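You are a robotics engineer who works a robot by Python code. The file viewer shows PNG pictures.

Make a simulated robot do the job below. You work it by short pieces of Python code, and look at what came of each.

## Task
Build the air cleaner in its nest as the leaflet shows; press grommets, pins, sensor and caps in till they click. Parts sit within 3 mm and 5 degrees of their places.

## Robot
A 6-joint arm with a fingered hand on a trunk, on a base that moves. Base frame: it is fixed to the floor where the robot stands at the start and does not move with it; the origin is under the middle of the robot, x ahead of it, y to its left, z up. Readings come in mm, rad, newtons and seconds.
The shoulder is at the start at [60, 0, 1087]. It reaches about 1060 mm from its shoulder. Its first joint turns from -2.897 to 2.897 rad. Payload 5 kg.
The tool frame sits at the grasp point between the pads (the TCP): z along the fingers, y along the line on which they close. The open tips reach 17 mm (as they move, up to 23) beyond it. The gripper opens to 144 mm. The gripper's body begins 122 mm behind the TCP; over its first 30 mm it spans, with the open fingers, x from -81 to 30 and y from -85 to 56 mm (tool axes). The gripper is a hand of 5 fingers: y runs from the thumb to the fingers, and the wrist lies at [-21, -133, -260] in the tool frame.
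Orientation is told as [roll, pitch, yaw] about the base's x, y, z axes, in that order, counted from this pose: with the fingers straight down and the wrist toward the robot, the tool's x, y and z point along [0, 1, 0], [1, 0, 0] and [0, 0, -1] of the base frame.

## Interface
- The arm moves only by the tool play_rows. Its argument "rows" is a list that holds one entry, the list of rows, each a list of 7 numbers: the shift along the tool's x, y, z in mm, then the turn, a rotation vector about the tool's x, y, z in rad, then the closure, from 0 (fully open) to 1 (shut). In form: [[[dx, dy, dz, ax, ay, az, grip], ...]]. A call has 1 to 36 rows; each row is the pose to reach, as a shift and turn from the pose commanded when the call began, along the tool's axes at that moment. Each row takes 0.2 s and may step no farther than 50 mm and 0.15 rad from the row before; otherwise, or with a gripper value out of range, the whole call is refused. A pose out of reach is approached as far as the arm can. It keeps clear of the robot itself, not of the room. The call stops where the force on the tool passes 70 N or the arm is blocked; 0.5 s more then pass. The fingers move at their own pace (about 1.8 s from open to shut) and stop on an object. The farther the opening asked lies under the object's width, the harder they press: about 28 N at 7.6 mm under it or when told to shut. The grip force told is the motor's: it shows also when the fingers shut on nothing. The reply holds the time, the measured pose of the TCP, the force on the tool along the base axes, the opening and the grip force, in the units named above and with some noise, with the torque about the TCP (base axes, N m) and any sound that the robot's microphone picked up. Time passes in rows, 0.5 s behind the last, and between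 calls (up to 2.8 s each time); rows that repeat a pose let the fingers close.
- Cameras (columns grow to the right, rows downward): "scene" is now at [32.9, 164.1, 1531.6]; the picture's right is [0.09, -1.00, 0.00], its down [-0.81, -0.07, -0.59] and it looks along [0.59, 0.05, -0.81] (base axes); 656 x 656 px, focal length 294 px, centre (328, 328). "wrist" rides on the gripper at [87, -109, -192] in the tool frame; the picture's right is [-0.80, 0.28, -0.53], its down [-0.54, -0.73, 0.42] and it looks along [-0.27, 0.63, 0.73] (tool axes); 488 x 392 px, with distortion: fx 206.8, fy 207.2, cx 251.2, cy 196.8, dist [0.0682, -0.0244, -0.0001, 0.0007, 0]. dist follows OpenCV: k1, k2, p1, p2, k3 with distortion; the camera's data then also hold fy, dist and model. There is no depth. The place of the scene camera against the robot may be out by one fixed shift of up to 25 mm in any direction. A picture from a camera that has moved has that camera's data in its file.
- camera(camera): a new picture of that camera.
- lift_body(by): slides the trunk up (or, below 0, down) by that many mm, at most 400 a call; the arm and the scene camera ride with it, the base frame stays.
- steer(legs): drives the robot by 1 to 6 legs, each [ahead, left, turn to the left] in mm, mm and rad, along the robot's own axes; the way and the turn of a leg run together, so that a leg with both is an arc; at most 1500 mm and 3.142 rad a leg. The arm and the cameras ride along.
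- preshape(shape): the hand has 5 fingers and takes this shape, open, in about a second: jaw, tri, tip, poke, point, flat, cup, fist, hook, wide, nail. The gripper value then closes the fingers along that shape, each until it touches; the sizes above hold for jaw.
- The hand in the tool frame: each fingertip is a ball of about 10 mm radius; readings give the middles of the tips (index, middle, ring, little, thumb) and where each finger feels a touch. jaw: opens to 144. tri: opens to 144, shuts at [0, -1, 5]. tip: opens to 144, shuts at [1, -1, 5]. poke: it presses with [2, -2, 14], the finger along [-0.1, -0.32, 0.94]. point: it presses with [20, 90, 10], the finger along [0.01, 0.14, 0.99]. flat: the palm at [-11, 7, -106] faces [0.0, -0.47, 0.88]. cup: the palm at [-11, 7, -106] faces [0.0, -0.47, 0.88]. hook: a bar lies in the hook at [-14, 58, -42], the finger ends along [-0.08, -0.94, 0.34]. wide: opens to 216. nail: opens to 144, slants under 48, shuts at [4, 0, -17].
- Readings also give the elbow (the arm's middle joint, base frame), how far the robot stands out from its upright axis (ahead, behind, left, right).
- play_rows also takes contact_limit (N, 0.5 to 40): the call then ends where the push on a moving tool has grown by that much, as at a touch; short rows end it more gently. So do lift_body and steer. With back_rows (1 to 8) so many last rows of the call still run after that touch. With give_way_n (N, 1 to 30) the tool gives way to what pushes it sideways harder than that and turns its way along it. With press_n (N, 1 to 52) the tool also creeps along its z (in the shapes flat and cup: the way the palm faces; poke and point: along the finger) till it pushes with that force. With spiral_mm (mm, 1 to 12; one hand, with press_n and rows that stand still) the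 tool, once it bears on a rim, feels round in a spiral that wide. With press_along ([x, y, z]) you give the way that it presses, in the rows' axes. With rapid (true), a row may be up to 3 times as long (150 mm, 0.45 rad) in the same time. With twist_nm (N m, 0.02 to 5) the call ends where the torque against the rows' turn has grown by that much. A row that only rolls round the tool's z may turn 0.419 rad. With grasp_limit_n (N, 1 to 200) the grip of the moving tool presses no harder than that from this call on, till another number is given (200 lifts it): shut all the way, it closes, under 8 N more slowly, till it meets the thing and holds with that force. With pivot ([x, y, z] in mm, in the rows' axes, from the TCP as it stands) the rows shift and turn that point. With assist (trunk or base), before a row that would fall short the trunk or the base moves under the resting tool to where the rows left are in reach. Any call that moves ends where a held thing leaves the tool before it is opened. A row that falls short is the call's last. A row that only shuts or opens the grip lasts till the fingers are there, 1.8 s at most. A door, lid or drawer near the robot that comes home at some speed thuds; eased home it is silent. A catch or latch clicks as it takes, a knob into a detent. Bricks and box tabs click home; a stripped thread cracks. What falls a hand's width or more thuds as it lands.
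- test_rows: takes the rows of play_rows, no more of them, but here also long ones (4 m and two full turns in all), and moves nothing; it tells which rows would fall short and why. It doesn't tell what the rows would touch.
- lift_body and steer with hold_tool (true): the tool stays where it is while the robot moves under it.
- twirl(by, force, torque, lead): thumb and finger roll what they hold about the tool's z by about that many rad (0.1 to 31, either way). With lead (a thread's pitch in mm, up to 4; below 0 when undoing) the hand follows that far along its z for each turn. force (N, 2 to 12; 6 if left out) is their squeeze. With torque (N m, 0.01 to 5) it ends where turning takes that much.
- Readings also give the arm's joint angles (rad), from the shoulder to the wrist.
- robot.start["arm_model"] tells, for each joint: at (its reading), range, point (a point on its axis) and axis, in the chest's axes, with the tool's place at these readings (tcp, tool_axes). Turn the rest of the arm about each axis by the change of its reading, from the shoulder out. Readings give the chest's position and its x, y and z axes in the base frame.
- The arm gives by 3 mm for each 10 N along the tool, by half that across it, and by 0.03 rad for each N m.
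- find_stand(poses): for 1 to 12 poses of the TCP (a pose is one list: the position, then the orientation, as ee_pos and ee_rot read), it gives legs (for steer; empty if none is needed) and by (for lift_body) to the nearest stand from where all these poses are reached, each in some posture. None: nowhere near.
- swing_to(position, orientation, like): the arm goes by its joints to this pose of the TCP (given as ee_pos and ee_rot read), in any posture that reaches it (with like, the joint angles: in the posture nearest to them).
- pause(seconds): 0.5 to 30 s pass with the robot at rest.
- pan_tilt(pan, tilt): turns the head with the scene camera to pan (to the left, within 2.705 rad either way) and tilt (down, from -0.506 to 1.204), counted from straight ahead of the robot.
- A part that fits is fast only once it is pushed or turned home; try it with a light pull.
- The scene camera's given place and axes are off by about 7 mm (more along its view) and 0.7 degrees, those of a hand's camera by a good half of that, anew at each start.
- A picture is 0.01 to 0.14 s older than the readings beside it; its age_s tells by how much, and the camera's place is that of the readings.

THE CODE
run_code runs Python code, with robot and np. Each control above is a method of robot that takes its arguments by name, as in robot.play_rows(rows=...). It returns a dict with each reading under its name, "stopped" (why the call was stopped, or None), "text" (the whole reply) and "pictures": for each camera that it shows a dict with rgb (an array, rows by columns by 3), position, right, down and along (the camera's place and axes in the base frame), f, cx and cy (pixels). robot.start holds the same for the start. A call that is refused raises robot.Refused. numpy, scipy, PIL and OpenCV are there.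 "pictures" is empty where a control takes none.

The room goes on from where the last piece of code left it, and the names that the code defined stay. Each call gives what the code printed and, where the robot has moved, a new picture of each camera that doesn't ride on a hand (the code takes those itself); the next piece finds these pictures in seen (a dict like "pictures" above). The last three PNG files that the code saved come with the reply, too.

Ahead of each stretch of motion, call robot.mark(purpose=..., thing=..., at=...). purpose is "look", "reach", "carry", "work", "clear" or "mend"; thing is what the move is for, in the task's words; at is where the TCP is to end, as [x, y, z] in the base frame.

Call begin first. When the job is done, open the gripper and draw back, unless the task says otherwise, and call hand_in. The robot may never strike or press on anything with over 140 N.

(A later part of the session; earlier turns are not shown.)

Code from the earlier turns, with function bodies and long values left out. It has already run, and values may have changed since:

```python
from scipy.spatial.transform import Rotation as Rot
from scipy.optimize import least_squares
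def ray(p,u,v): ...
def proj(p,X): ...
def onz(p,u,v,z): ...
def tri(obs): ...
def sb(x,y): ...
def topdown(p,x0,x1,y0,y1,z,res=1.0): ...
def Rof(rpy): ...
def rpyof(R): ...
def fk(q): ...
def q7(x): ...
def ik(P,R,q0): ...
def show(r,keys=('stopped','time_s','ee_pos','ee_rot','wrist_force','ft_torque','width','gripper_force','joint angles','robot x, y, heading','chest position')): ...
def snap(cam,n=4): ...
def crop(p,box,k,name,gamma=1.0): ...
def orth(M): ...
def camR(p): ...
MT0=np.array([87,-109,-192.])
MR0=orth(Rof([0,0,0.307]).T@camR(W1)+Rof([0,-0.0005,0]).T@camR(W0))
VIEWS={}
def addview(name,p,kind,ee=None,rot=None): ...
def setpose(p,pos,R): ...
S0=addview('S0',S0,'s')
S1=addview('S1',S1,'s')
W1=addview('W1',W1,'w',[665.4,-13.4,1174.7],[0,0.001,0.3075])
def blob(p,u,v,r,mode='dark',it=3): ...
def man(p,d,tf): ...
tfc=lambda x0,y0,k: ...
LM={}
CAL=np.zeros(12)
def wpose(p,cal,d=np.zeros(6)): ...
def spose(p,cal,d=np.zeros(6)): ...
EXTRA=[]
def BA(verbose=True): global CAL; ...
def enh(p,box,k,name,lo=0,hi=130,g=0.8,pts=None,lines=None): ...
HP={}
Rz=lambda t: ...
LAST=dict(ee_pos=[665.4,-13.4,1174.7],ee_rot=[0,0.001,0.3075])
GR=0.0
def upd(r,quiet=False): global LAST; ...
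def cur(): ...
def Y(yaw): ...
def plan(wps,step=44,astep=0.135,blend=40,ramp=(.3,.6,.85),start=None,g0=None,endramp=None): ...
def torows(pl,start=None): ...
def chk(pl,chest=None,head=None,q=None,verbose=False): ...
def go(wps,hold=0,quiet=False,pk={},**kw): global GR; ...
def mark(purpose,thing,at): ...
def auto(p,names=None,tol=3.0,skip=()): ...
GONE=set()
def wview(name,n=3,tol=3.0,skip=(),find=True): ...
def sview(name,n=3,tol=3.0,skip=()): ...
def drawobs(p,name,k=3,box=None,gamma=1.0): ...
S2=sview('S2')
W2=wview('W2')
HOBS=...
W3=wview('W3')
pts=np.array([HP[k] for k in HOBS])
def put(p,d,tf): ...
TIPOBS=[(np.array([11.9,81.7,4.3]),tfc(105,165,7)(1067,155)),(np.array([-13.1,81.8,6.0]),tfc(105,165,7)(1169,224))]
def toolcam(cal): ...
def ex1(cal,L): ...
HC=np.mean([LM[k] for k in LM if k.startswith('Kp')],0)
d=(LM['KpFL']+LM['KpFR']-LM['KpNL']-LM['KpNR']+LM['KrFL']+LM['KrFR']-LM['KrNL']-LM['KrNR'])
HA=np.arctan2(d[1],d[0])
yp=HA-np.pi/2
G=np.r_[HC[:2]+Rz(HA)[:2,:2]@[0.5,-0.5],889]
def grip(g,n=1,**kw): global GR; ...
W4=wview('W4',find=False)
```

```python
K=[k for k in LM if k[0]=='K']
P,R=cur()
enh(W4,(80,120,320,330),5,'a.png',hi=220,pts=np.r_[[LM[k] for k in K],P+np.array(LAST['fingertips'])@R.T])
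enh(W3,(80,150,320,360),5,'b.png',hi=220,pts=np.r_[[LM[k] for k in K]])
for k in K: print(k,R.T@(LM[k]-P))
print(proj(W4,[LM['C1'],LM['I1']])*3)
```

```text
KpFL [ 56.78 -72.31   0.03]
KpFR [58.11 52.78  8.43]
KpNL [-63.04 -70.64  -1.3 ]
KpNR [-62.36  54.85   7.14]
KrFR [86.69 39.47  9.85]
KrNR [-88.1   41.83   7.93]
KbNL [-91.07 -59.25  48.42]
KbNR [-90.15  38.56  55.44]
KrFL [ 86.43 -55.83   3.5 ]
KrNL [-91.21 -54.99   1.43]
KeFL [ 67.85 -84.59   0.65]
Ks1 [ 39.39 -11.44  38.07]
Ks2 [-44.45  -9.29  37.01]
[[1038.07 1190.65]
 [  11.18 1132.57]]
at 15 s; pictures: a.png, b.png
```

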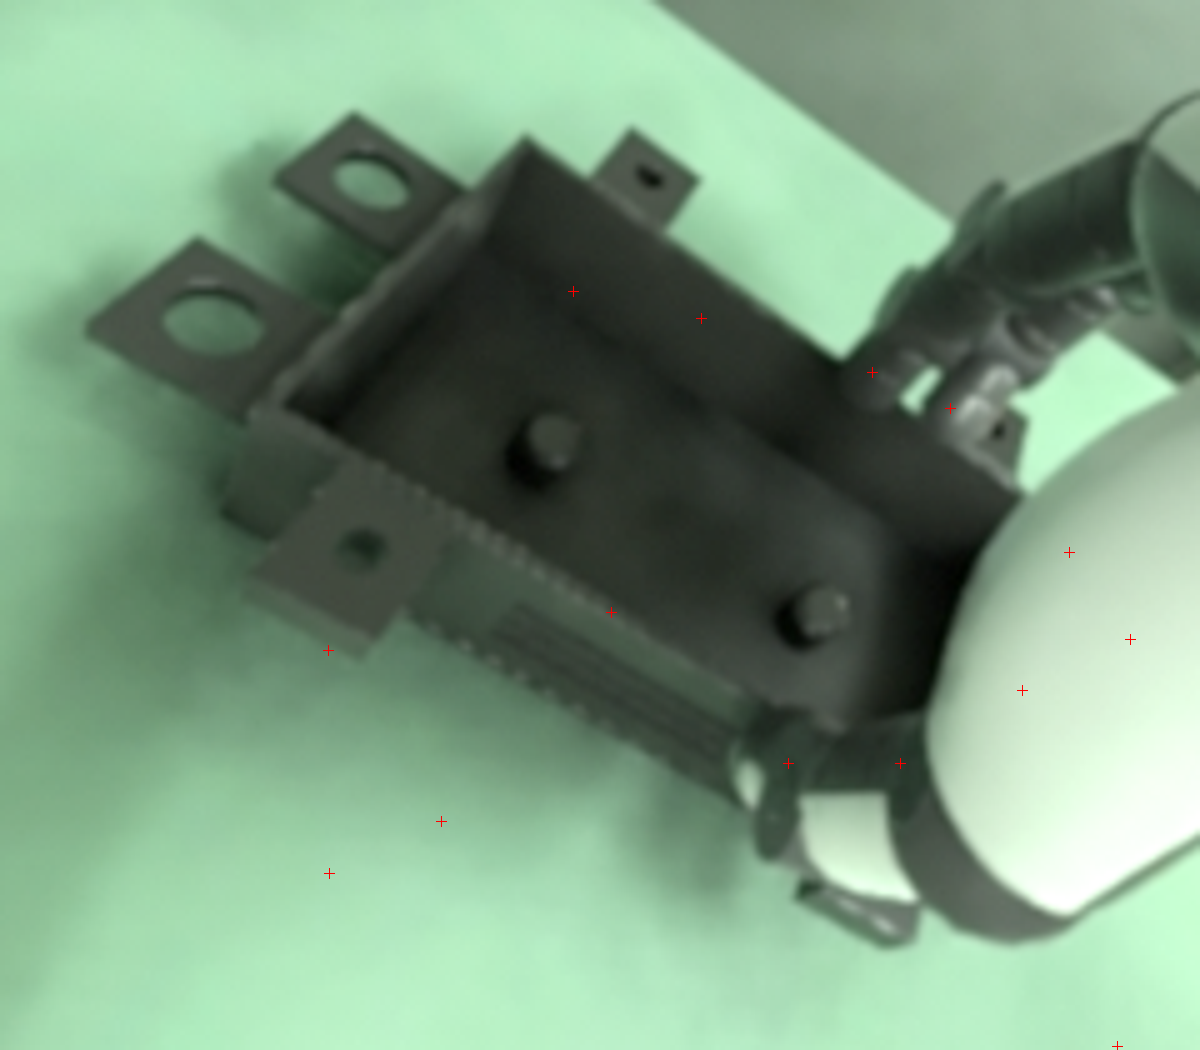

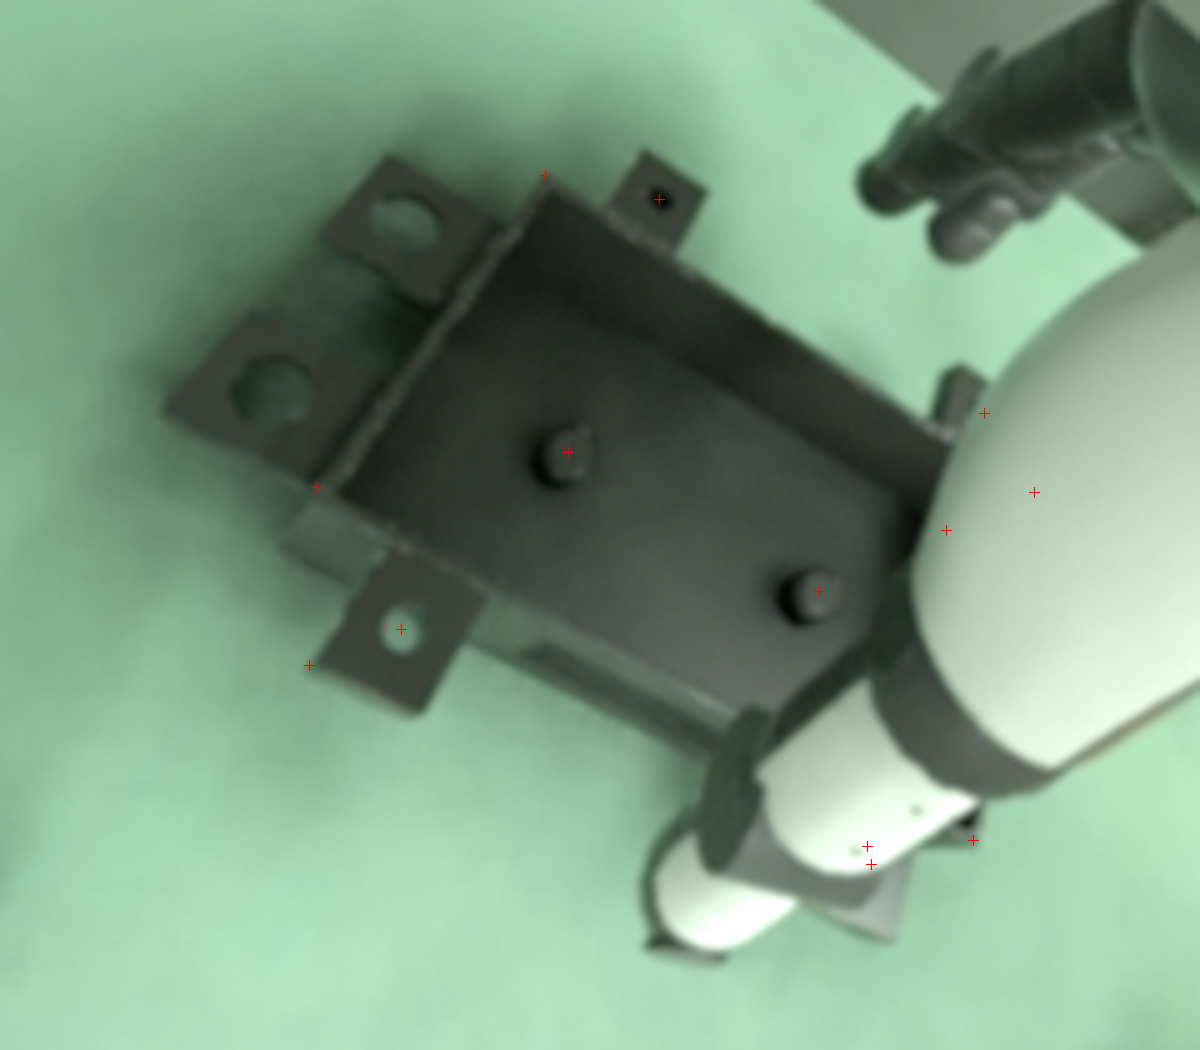

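```python
HM={k:Rz(-HA)@(LM[k]-HC) for k in K}
def pnp(p,model,obs,x0,planar=False):
    ks=list(obs)
    def f(x):
        if planar: R=Rz(x[2]);t=np.r_[x[:2],x0[2]]
        else: R=Rot.from_rotvec(x[3:]).as_matrix();t=x[:3]
        return (proj(p,np.array([model[k] for k in ks])@R.T+t)-np.array([obs[k] for k in ks])).ravel()
    o=least_squares(f,np.r_[x0[:2],x0[5]] if planar else x0)
    print('pnp',o.x[:3],o.x[3:],'rms %.2f'%np.sqrt(np.mean(o.fun**2)),np.round(o.fun,1));return o.x
t=tfc(80,120,5)
ob={k:t(*v) for k,v in dict(KpFL=(362,548),KpFR=(649,176),KpNR=(998,430),KrFR=(526,135),KrFL=(258,402),KeFL=(243,580),Ks1=(553,437),Ks2=(823,608)).items()}
x=pnp(W4,HM,ob,np.r_[HC,0,0,HA]);print(Rot.from_rotvec(x[3:]).as_euler('xyz'))
x=pnp(W4,HM,ob,np.r_[HC,0,0,HA],True)
st=(W3['ee'],Rof([-0.001,-0.002,-1.262]))
pl=plan([(G+[0,0,35],Y(yp),0.06),(G,None,0.15)],step=25,start=st,g0=0);print(np.array(torows(pl,st)))
print(LAST['text'])
```

```text
pnp [928.95  34.76 902.04] [-0.   -0.01  0.25] rms 0.55 [-1.1  0.9  0.  -0.3  0.3 -0.4 -0.1  0.1  0.7 -0.7  0.8 -0.4 -0.7  0.5  0.1  0.2]
[-0.   -0.01  0.25]
pnp [928.88  35.14   0.25] [] rms 0.59 [-1.2  0.9  0.  -0.3  0.7 -0.6 -0.2  0.1  0.5 -0.7  0.6 -0.4 -0.6  0.6  0.6  0.2]
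[[ 0.02  0.93  6.89  0.    0.    0.    0.02]
 [ 0.05  2.61 20.69  0.    0.    0.01  0.05]
 [ 0.07  3.5  40.35  0.    0.    0.02  0.1 ]
 [ 0.09  3.49 54.26  0.    0.    0.02  0.13]
 [ 0.09  3.47 61.21  0.    0.    0.02  0.15]]
time_s: 15.4
ee_pos: [894.4, 47.3, 907.2]
ee_rot: [0.012, -0.067, -1.289]
wrist_force: [2.1, -7.4, 28.8]
mean force: [-0.96, -3.79, 28.14]
ft_torque: [-1.86, -0.33, -0.21]
width: 85.3
gripper_force: 27.6
shape: tri
fingertips: [[11.9, 67.0, 5.0], [-12.8, 71.7, 4.4], [-35.0, -9.3, -90.9], [-52.6, -7.8, -97.5], [0.2, -36.2, 3.1]]
touch: [[16.5, 70.5, 15.6], [-11.9, 70.7, 12.2], -, -, [1.0, -28.3, 6.4]]
joint angles: [0.08, 0.606, 0.0, 1.183, -1.216, 1.627, 1.194]
elbow: [429.0, 92.3, 1210.7]
joints allow a turn about the tool's z of: [0.524, -2.967]
trunk travel left (down, up): [-346.0, 244.0]
robot x, y, heading: [146.6, 23.1, 0.307]
stands out: [827.0, 319.0, 319.0, 319.0]
chest position: [145.1, 22.9, 938.7]
chest axes: [[0.953, 0.3029, 0.0002], [-0.3029, 0.953, -0.0002], [-0.0003, 0.0001, 1.0]]
head pan, tilt: [0.33, 0.85]
at 15 s; pictures: none, as the robot has not moved
```

```python
GONE|=set(K)
HC2=np.r_[x[:2],HC[2]];HA2=x[2]
G2=np.r_[HC2[:2]+Rz(HA2)[:2,:2]@[0.5,-0.5],889]
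mark('mend','housing',G2+[0,0,43])
st=(G,Y(yp))
pl=plan([(G+[0,0,22],None,0.27),(G+[0,0,45],None,0.15),(G2+[0,0,43],Y(HA2-np.pi/2),0.0)],start=st,g0=0.3,step=22,blend=12)
r=upd(robot.play_rows(rows=[torows(pl,st)]));GR=0
W5=wview('W5',find=False)
HX=np.array([HM[k] for k in K])@Rz(HA2).T+HC2
enh(W5,(80,120,320,330),5,'a.png',hi=220,pts=HX)
```

```text
t 17.3 pos [929.6, 33.1, 932.3] rot [-0.002, 0.004, -1.326] F [0.2, -0.8, -0.4] T [0.01, 0.02, 0.0] w 136.2 gf 0.1 q [0.138, 0.756, 0.0, 0.853, -1.206, 1.805, 0.967] chest z 939.7  
  >> ["joints allow a turn about the tool's z of: [0.175, -2.443]"]
at 19 s; pictures: scene, a.png
```

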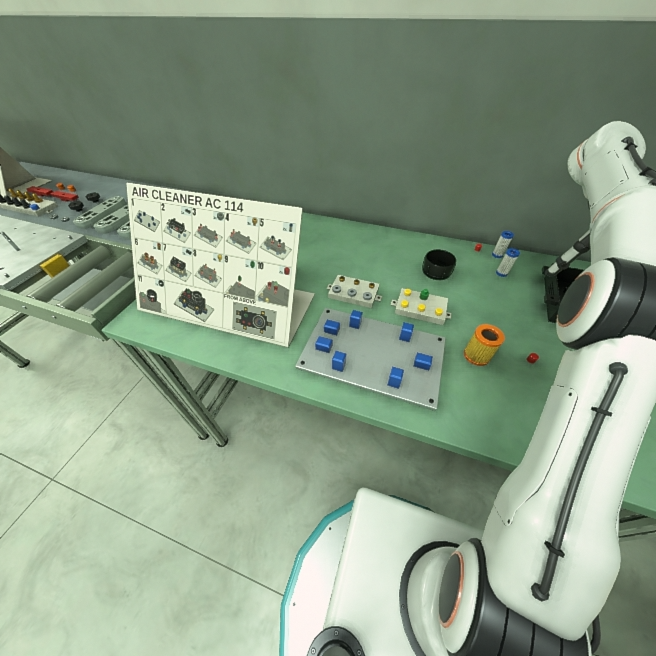

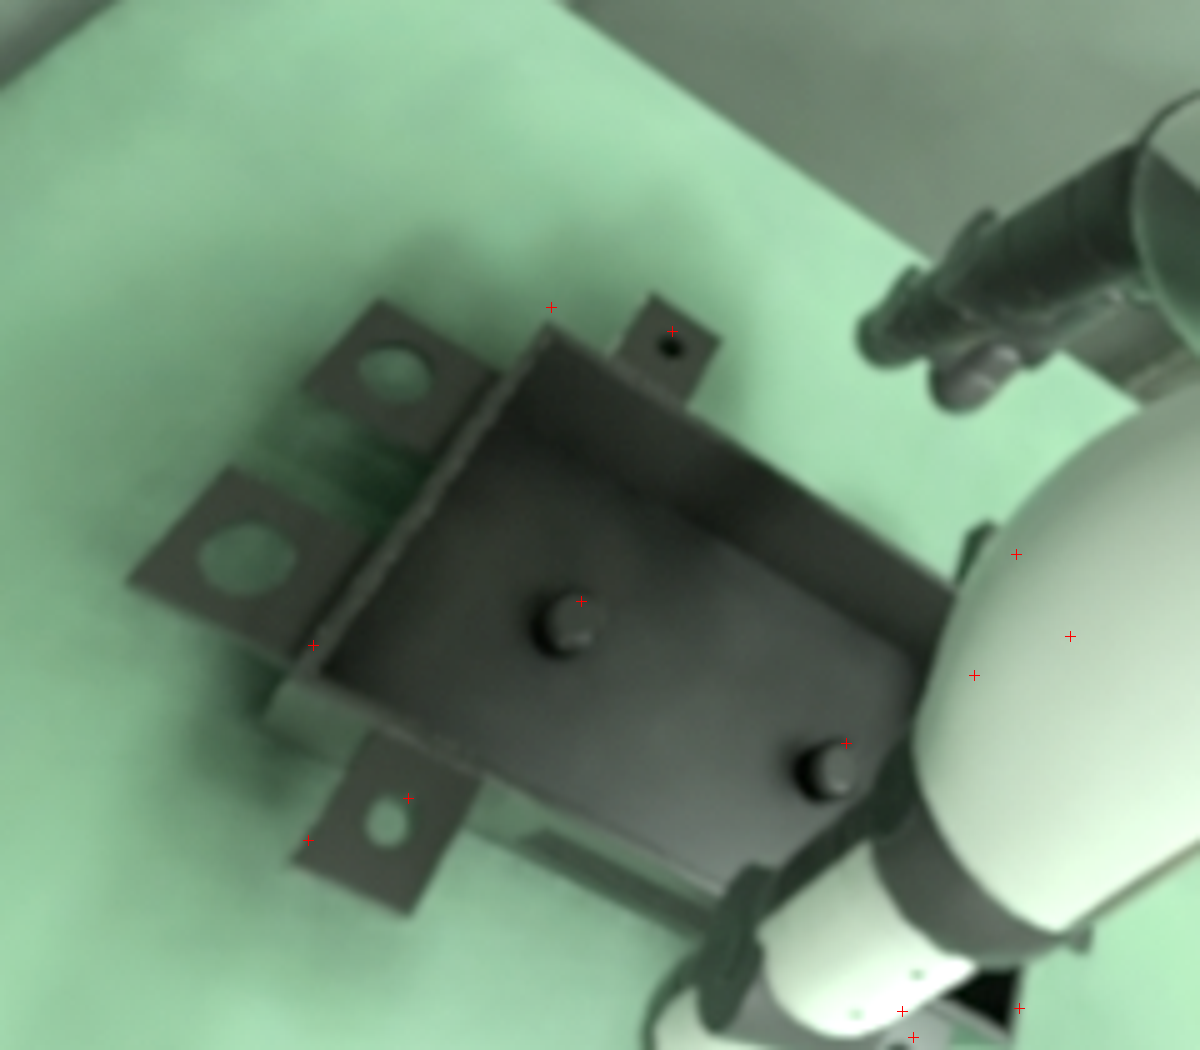

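```python
t=tfc(80,120,5)
ob={k:t(*v) for k,v in dict(KpFL=(386,822),KpFR=(671,346),KrFR=(549,321),KrFL=(288,672),KeFL=(288,859),Ks1=(576,621),Ks2=(835,768)).items()}
x=pnp(W5,HM,ob,np.r_[HC2,0,0,HA2],True)
HC2=np.r_[x[:2],HC[2]];HA2=x[2]
for z in (880,884,888):
    print(z,[Rz(-HA2)@(onz(W5,*t(*v),z)-HC2) for v in ((246,559),(394,372))],[Rz(-HA)@(onz(W3,*tfc(105,165,7)(*v),z)-HC) for v in ((206,441),(392,207))])
G2=np.r_[HC2[:2]+Rz(HA2)[:2,:2]@[0.5,-0.5],889]
mark('reach','housing',G2)
go([(G2+[0,0,28],Y(HA2-np.pi/2),0.0),(G2,None,0.12)],pk=dict(step=14,blend=8),contact_limit=6)
print(LAST['fingertips'])
```

```text
pnp [927.39  41.03   0.23] [] rms 0.76 [ 0.2  0.  -0.3  0.3 -0.3  0.1  1.2 -1.6 -0.9  1.2 -0.7 -0.2  0.9  0. ]
880 [array([110.07,  26.69, -23.13]), array([111.17, -27.46, -23.13])] [array([110.17,  25.68, -23.13]), array([110.78, -27.7 , -23.13])]
884 [array([109.66,  27.95, -19.13]), array([110.74, -25.31, -19.13])] [array([109.8 ,  27.06, -19.13]), array([110.4 , -25.5 , -19.13])]
888 [array([109.26,  29.22, -15.13]), array([110.32, -23.16, -15.13])] [array([109.43,  28.44, -15.13]), array([110.02, -23.31, -15.13])]
t 22.1 pos [927.8, 40.2, 887.6] rot [-0.001, -0.003, -1.341] F [0.3, 0.2, 0.6] T [0.0, -0.01, -0.04] w 129.5 gf 0.0 q [0.124, 0.759, 0.0, 0.956, -1.18, 1.714, 1.101] chest z 939.7  
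  >> ["joints allow a turn about the tool's z of: [0.349, -2.618]"]
   err [-0.19 -0.45 -1.4 ] [-3.15  0.3   3.06]
[[13.3, 73.0, 6.0], [-11.9, 72.4, 5.7], [-34.5, -9.7, -78.0], [-50.8, -11.1, -88.0], [-0.2, -73.2, 4.7]]
at 22 s; pictures: scene
```

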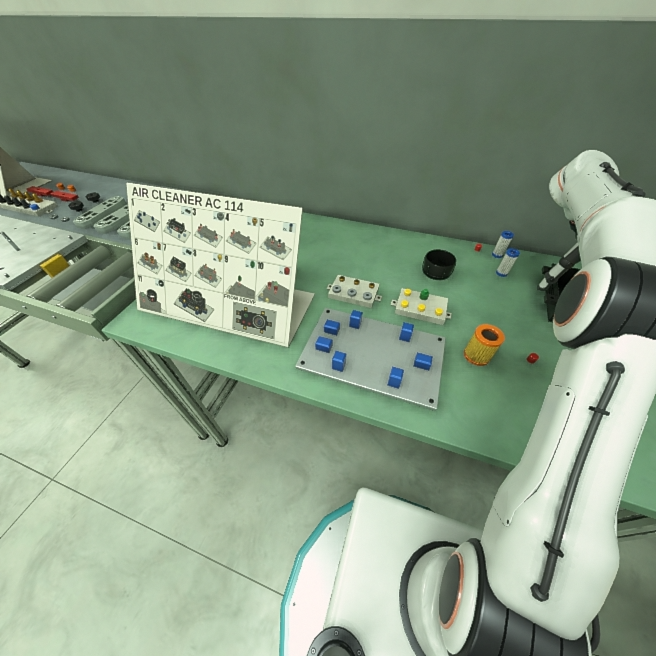

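```python
W6=wview('W6',find=False)
grip(1.0,1)
W7=wview('W7',find=False)
HX=np.array([HM[k] for k in K])@Rz(HA2).T+HC2
enh(W7,(70,110,320,330),5,'a.png',hi=220,pts=HX)
NC=np.mean([LM[k] for k in ('NFL','NFR','NNL','NNR')],0);d=LM['NFL']+LM['NNL']-LM['NFR']-LM['NNR'];TH=np.arctan2(d[1],d[0])-np.pi/2;print(NC,TH)
def N2W(X): return np.atleast_2d(X)@Rz(TH).T+np.r_[NC[:2],0]    # nest frame: x depth, y left
def W2N(X): return (np.array(X)-np.r_[NC[:2],0])@Rz(TH)
crop(S2,(295,300,455,415),9,'b.png');crop(S0,(215,290,335,372),12,'c.png')
```

```text
t 23.9 pos [928.0, 40.3, 887.5] rot [0.001, -0.005, -1.341] F [-0.9, 0.2, 0.0] T [-0.02, -0.05, 0.02] w 93.6 gf 27.8 q [0.124, 0.759, 0.0, 0.956, -1.182, 1.712, 1.103] chest z 939.7  
  >> ['mean force: [-0.11, -0.09, -0.04]', 'touch: [[11.7, 49.0, 5.7], [-13.5, 49.0, 4.7], -, -, [0.1, -50.5, 3.3]]', "joints allow a turn about the tool's z of: [0.349, -2.618]"]
   tips [[11.8, 55.8, 5.9], [-12.9, 55.7, 4.6], [-34.9, -9.8, -86.2], [-51.1, -9.6, -93.9], [-0.3, -58.7, 3.8]]
[492.21 366.57 866.49] 0.28907633555365897
at 24 s; pictures: scene, a.png, b.png, c.png
```

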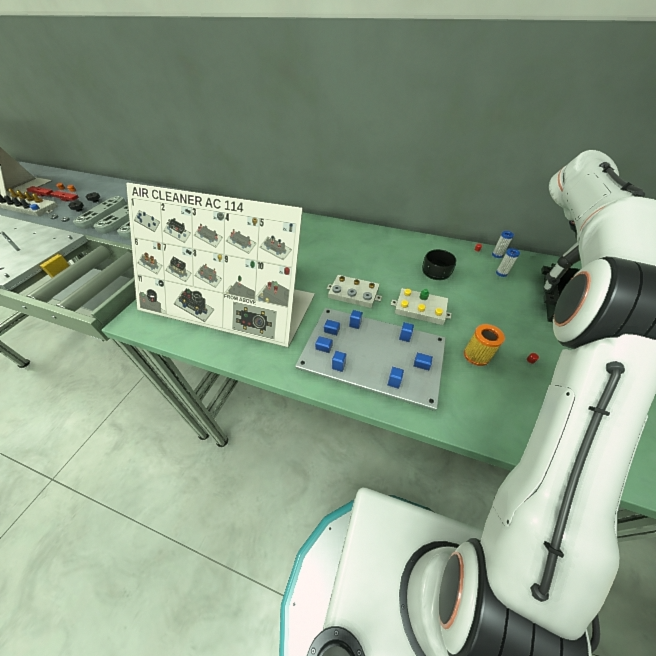

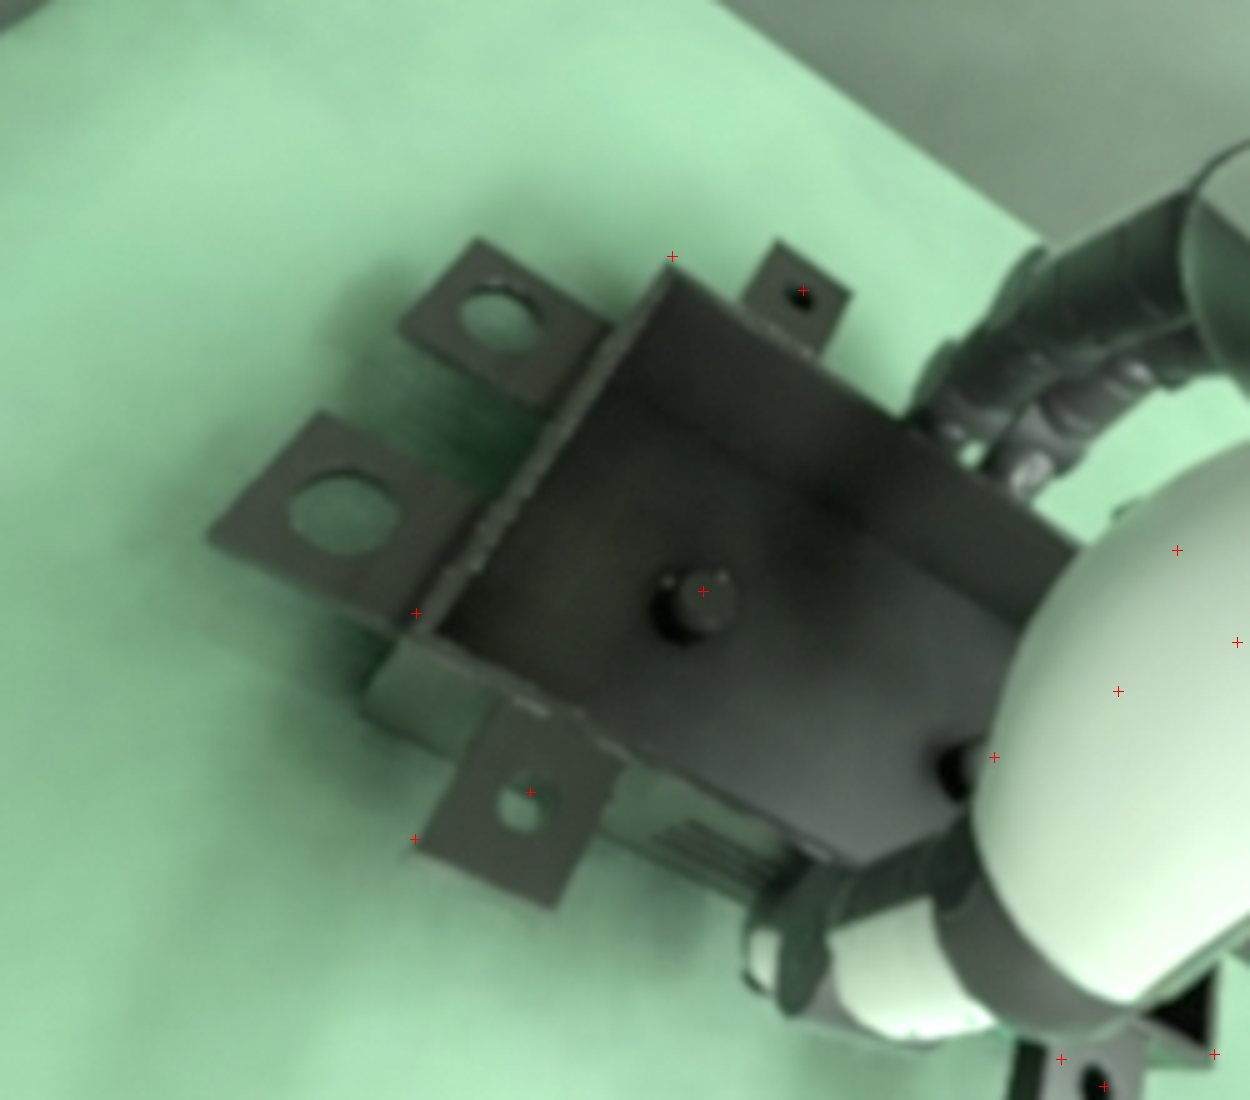

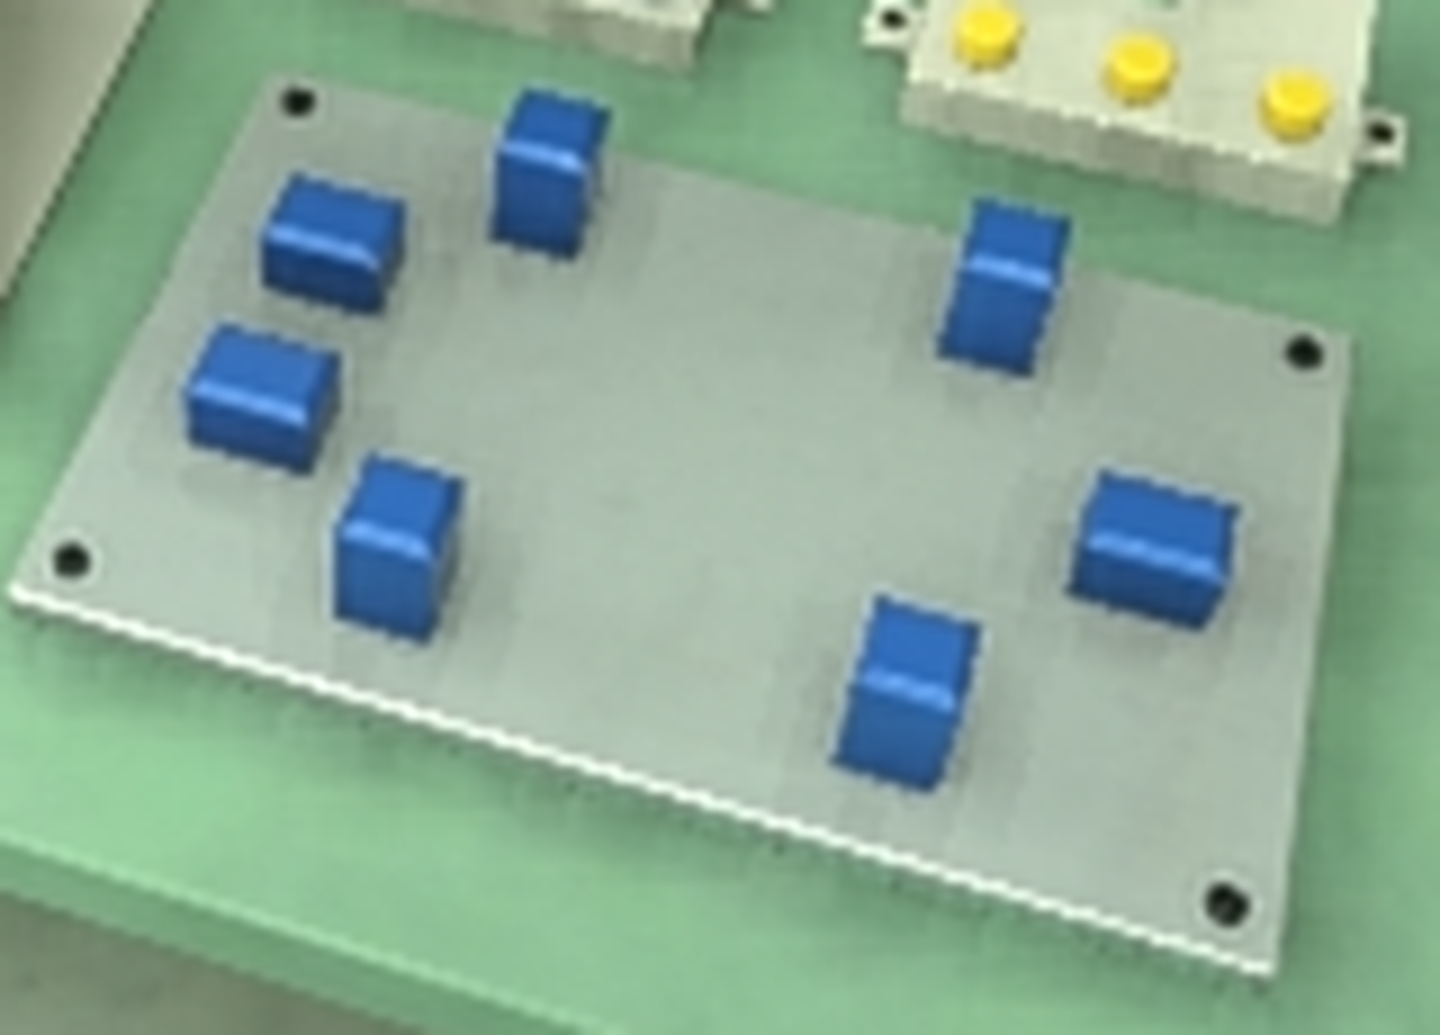

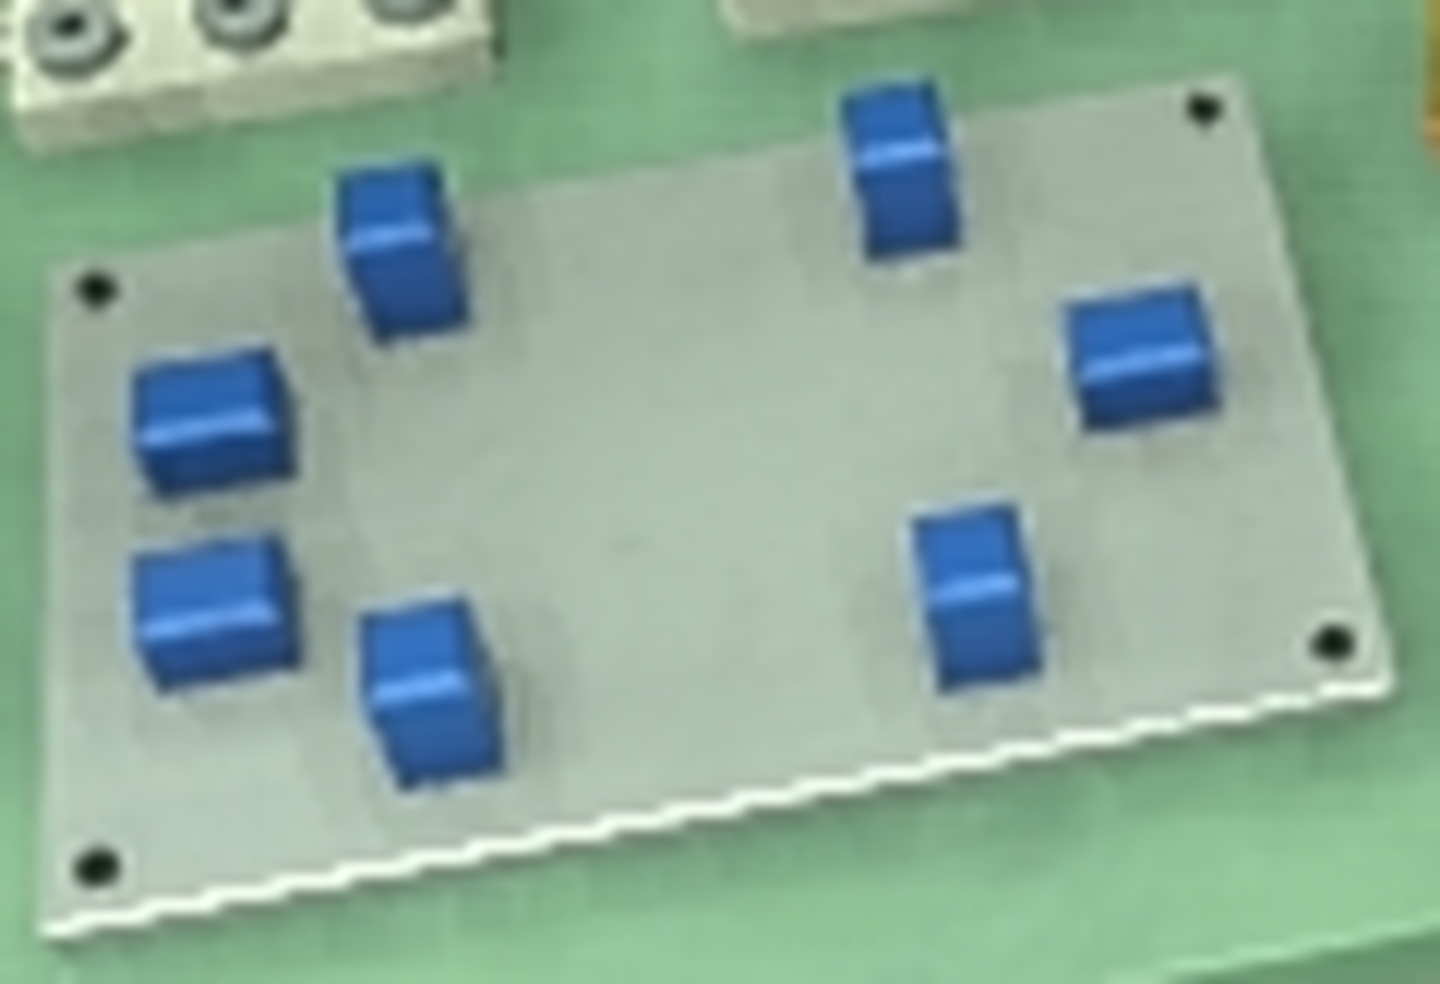

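```python
t=tfc(295,300,9)
for z in (864.5,866):
  print(z)
  for n,v in dict(FLb_l=(492,241),FLb_r=(577,259),FRb_l=(938,355),FRb_r=(1032,377),L1_l=(262,287),L1_r=(381,314),L2_l=(188,440),L2_r=(309,473),NL_l=(334,616),NL_r=(427,642),NR_l=(834,764),NR_r=(934,792),R_l=(1068,593),R_r=(1203,631)).items():
    print(' ',n,W2N(onz(S2,*t(*v),z)))
P,R=cur()
mark('carry','housing',[*NC[:2],935])
yn=TH
wps=[(np.r_[P[:2],1000],None),(np.r_[N2W([120,-190,0])[0,:2],1015],Y(-0.6)),(np.r_[NC[:2],1000],Y(yn)),(np.r_[NC[:2],940],None)]
chk(plan(wps,blend=[35,80,50]))
print(robot.test_rows(rows=[torows(plan(wps,blend=[35,80,50]))])['text'])
```

```text
864.5
  FLb_l [ 51.75  71.1  864.5 ]
  FLb_r [ 53.06  47.96 864.5 ]
  FRb_l [ 52.   -48.31 864.5 ]
  FRb_r [ 52.7  -72.19 864.5 ]
  L1_l [ 16.38 123.46 864.5 ]
  L1_r [ 17.91  90.94 864.5 ]
  L2_l [-37.07 123.44 864.5 ]
  L2_r [-36.71  91.36 864.5 ]
  NL_l [-74.41  71.58 864.5 ]
  NL_r [-74.01  48.51 864.5 ]
  NR_l [-74.46 -48.7  864.5 ]
  NR_r [-74.06 -71.42 864.5 ]
  R_l [-10.31 -91.26 864.5 ]
  R_r [ -10.56 -122.85  864.5 ]
866
  FLb_l [ 50.46  70.77 866.  ]
  FLb_r [ 51.77  47.7  866.  ]
  FRb_l [ 50.7 -48.3 866. ]
  FRb_r [ 51.41 -72.12 866.  ]
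  L1_l [ 15.18 122.98 866.  ]
  L1_r [ 16.72  90.55 866.  ]
  L2_l [-38.11 122.97 866.  ]
  L2_r [-37.75  90.97 866.  ]
  NL_l [-75.34  71.25 866.  ]
  NL_r [-74.95  48.24 866.  ]
  NR_l [-75.39 -48.69 866.  ]
  NR_r [-75.   -71.34 866.  ]
  R_l [-11.42 -91.13 866.  ]
  R_r [ -11.68 -122.63  866.  ]
n 20 maxerr 0.0 q end [-0.71 -0.36  0.    2.23 -0.83  0.98  0.76] min|q5| 0.98 max q3 2.23 min q3 0.75 maxstep 0.27
every row is in reach
fingertips at the last pose, as now bent (base frame): [[544.0, 397.0, 936.0], [551.0, 373.0, 937.0], [494.0, 334.0, 1028.0], [499.0, 318.0, 1036.0], [437.0, 354.0, 938.0]]
at 24 s; pictures: scene
```

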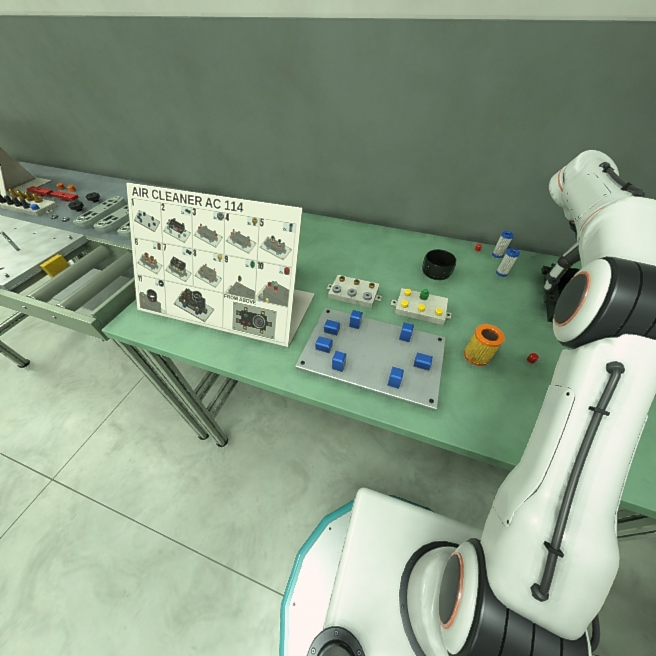

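```python
wps[-1]=(np.r_[NC[:2],942],None)
go(wps,pk=dict(blend=[35,80,50],step=40,astep=.12))
W8=wview('W8',tol=4);drawobs(W8,'a.png',gamma=.7)
```

```text
t 29.5 pos [496.1, 370.8, 944.7] rot [0.001, 0.0, 0.281] F [-0.2, 0.3, -1.8] T [-0.05, 0.02, -0.04] w 92.8 gf 28.0 q [-0.702, -0.346, 0.0, 2.211, -0.826, 0.986, 0.754] chest z 939.2  
  >> ['touch: [[12.3, 49.7, 6.3], [-12.2, 48.9, 6.0], -, -, [0.3, -51.2, 3.9]]', "joints allow a turn about the tool's z of: [3.316, -2.443]"]
   err [3.89 4.23 2.7 ] [ 0.96  0.28 -8.08]
W8 ['NNL', 'NNR', 'H1L', 'P2', 'B1', 'B2', 'B3', 'C1', 'I2']
at 30 s; pictures: scene, a.png
```

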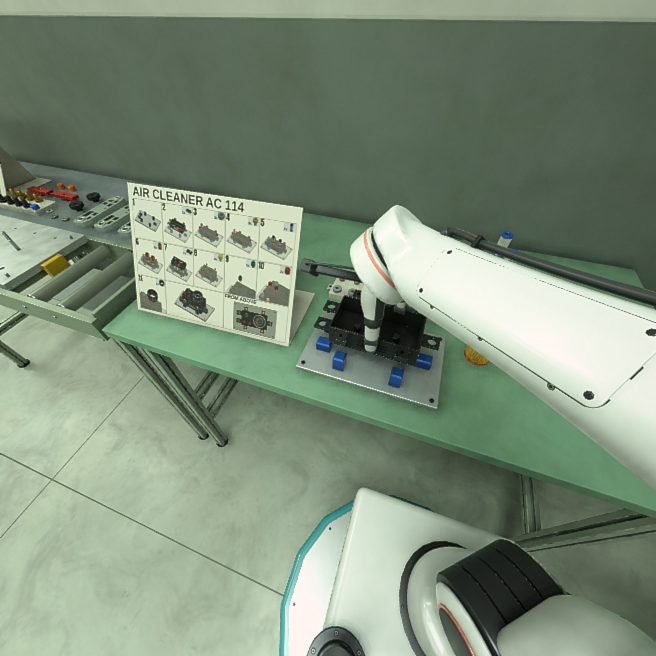

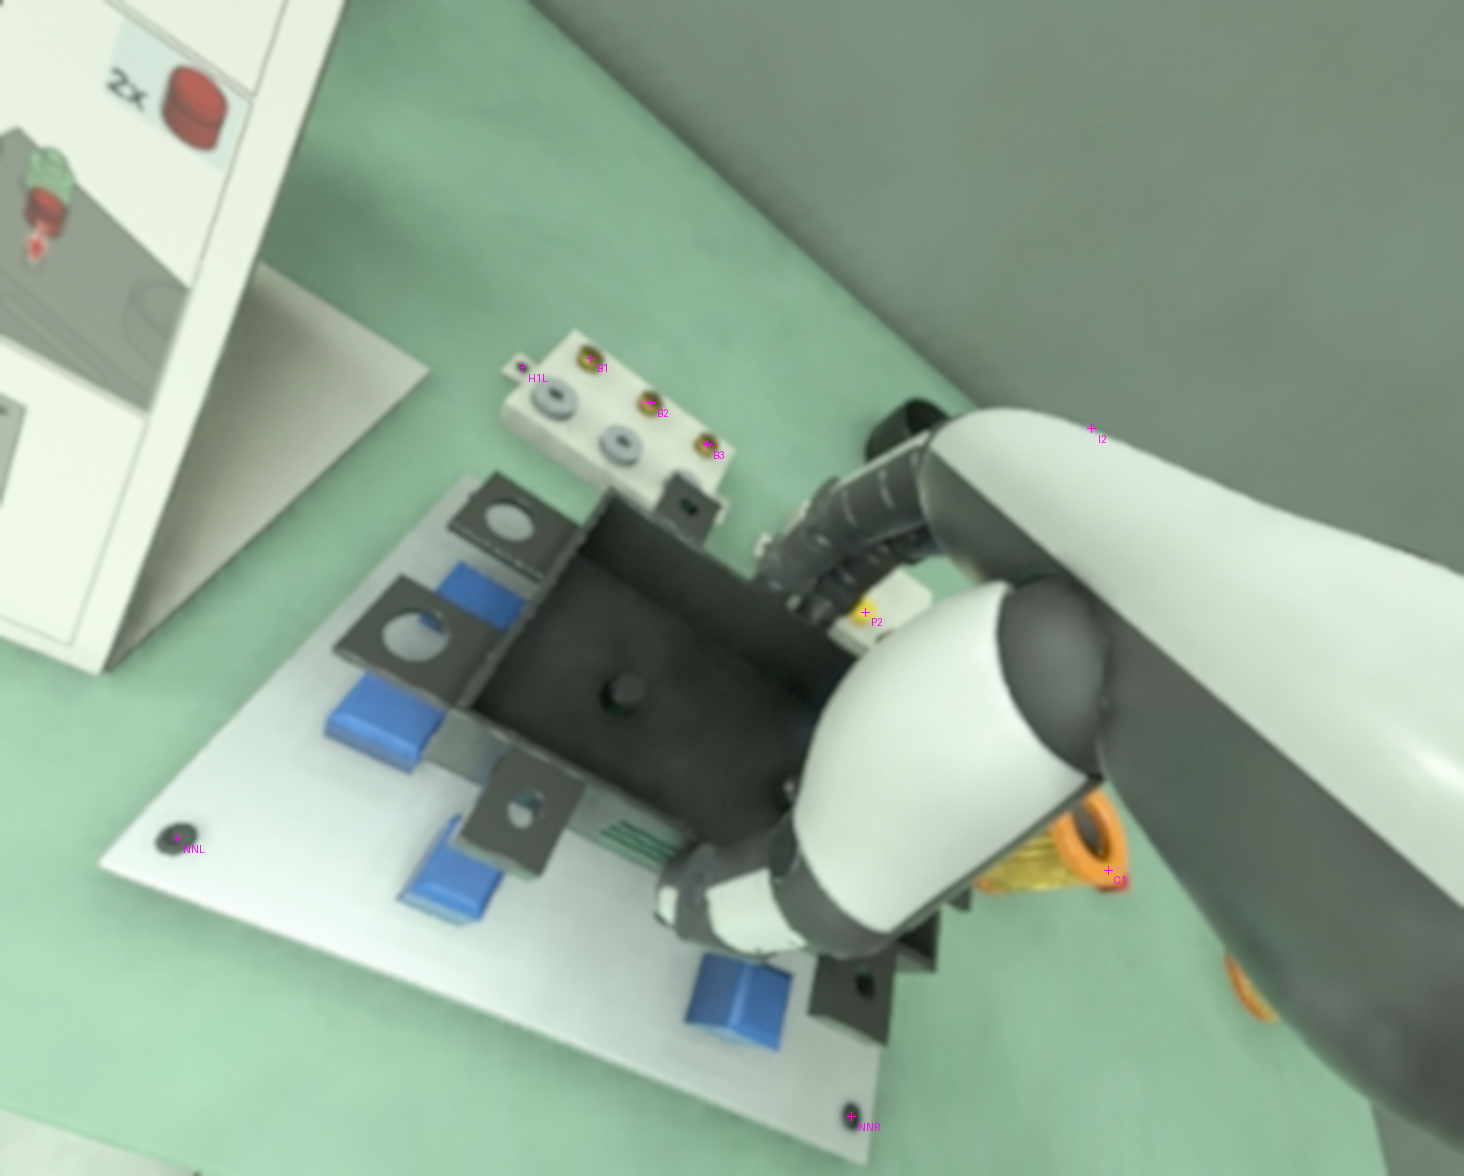

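```python
for n in ('P2','C1','I2'): W8['obs'].pop(n)
BA()
NC=np.mean([LM[k] for k in ('NFL','NFR','NNL','NNR')],0);d=LM['NFL']+LM['NNL']-LM['NFR']-LM['NNR'];TH=np.arctan2(d[1],d[0])-np.pi/2;print(NC,TH)
enh(W8,(100,145,330,365),6,'a.png',hi=220)
RC=Rot.from_rotvec([0,0.004,-0.010]).as_matrix()@Y(yn)
```

```text
cal w [-0.59 -2.95  0.3 ] [8.17 4.64 3.59] sd [0.88 1.08 1.34] [2.12 1.74 1.15] 
 s [-2.66  6.28 -6.63] [-3.15 -3.57  7.32]
S0 26 rms 0.11 {} [-2.53 -1.14  0.09] [ 0.81  0.53 -0.75]
S1 27 rms 0.11 {} [0.25 1.2  0.01] [-0.39  0.04 -0.08]
W0 6 rms 0.25 {'I1': [0.8, 0.2]} [ 0.08 -0.09 -0.03] [-0.55 -0.02 -0.91]
W1 24 rms 0.26 {'KrNL': [-0.8, -0.1], 'Ks2': [0.8, -0.1]} [-0.05  0.24  0.07] [1.19 0.03 0.18]
S2 29 rms 0.20 {'KrFR': [-0.4, 0.7], 'KrNL': [1.0, -0.3]} [0.76 0.86 0.16] [ 0.37 -0.19  0.41]
W2 21 rms 0.21 {'KrFL': [1.0, -0.0]} [-0.12 -0.22 -0.01] [-0.47 -0.04 -0.28]
W3 9 rms 0.17 {} [-0.02  0.07 -0.08] [ 0.06 -0.11  0.15]
W8 6 rms 0.10 {} [ 0.11 -0.    0.05] [-0.09 -0.03  0.77]
NFL [529.08 521.85 865.06] [1.06 0.82 1.4 ]
NFR [607.92 259.94 865.06] [0.9  0.59 1.39]
NNL [372.18 474.42 865.06] [0.94 0.69 1.4 ]
NNR [450.51 212.88 865.07] [0.85 0.62 1.39]
H1L [616.76 579.5  857.15] [1.12 0.91 1.48]
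H1R [656.12 447.93 857.16] [1.05 0.8  1.48]
H2L [664.   406.16 857.15] [1.13 0.79 1.48]
H2R [703.55 274.57 857.14] [0.96 0.66 1.48]
P1 [654.16 375.14 877.25] [1.05 0.77 1.46]
P2 [666.28 335.09 877.25] [0.99 0.72 1.46]
P3 [678.19 294.94 877.25] [0.97 0.68 1.46]
P4 [697.38 388.36 877.25] [1.04 0.8  1.46]
B1 [645.07 559.37 874.82] [2.28 1.29 2.48]
B2 [656.77 519.27 874.82] [2.31 1.12 2.48]
B3 [668.56 479.14 874.82] [2.34 0.97 2.48]
C1 [680.36  75.38 863.38] [0.65 0.56 1.27]
C2 [1031.93  308.65  864.26] [2.07 1.17 2.16]
I1 [956.1  213.34 923.88] [0.79 0.95 1.78]
I2 [1039.42  249.45  924.43] [3.44 1.4  2.66]
KpFL [928.27 133.05 902.85] [0.78 0.83 1.56]
KpFR [965.06  12.63 902.87] [0.95 0.92 1.57]
KpNL [813.4   97.79 902.86] [1.21 0.84 1.57]
KpNR [849.76 -23.18 902.85] [1.31 0.84 1.57]
KrFR [988.84  33.48 900.91] [1.   0.91 1.65]
KrNR [821.31 -17.94 900.89] [1.34 0.86 1.66]
KbNL [791.37  75.8  853.31] [2.35 0.87 2.94]
KbNR [819.62 -18.29 853.4 ] [3.04 1.21 3.57]
KrFL [961.55 125.44 900.86] [0.87 0.93 1.65]
KrNL [790.88  74.62 900.85] [1.33 0.97 1.66]
KeFL [935.51 147.94 901.47] [0.79 0.87 1.83]
Ks1 [929.8   67.44 868.72] [0.93 1.01 2.08]
Ks2 [849.74  41.77 869.05] [0.87 0.93 1.84]
[489.92 367.27 865.06] 0.29170571442246973
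at 30 s; pictures: a.png
```

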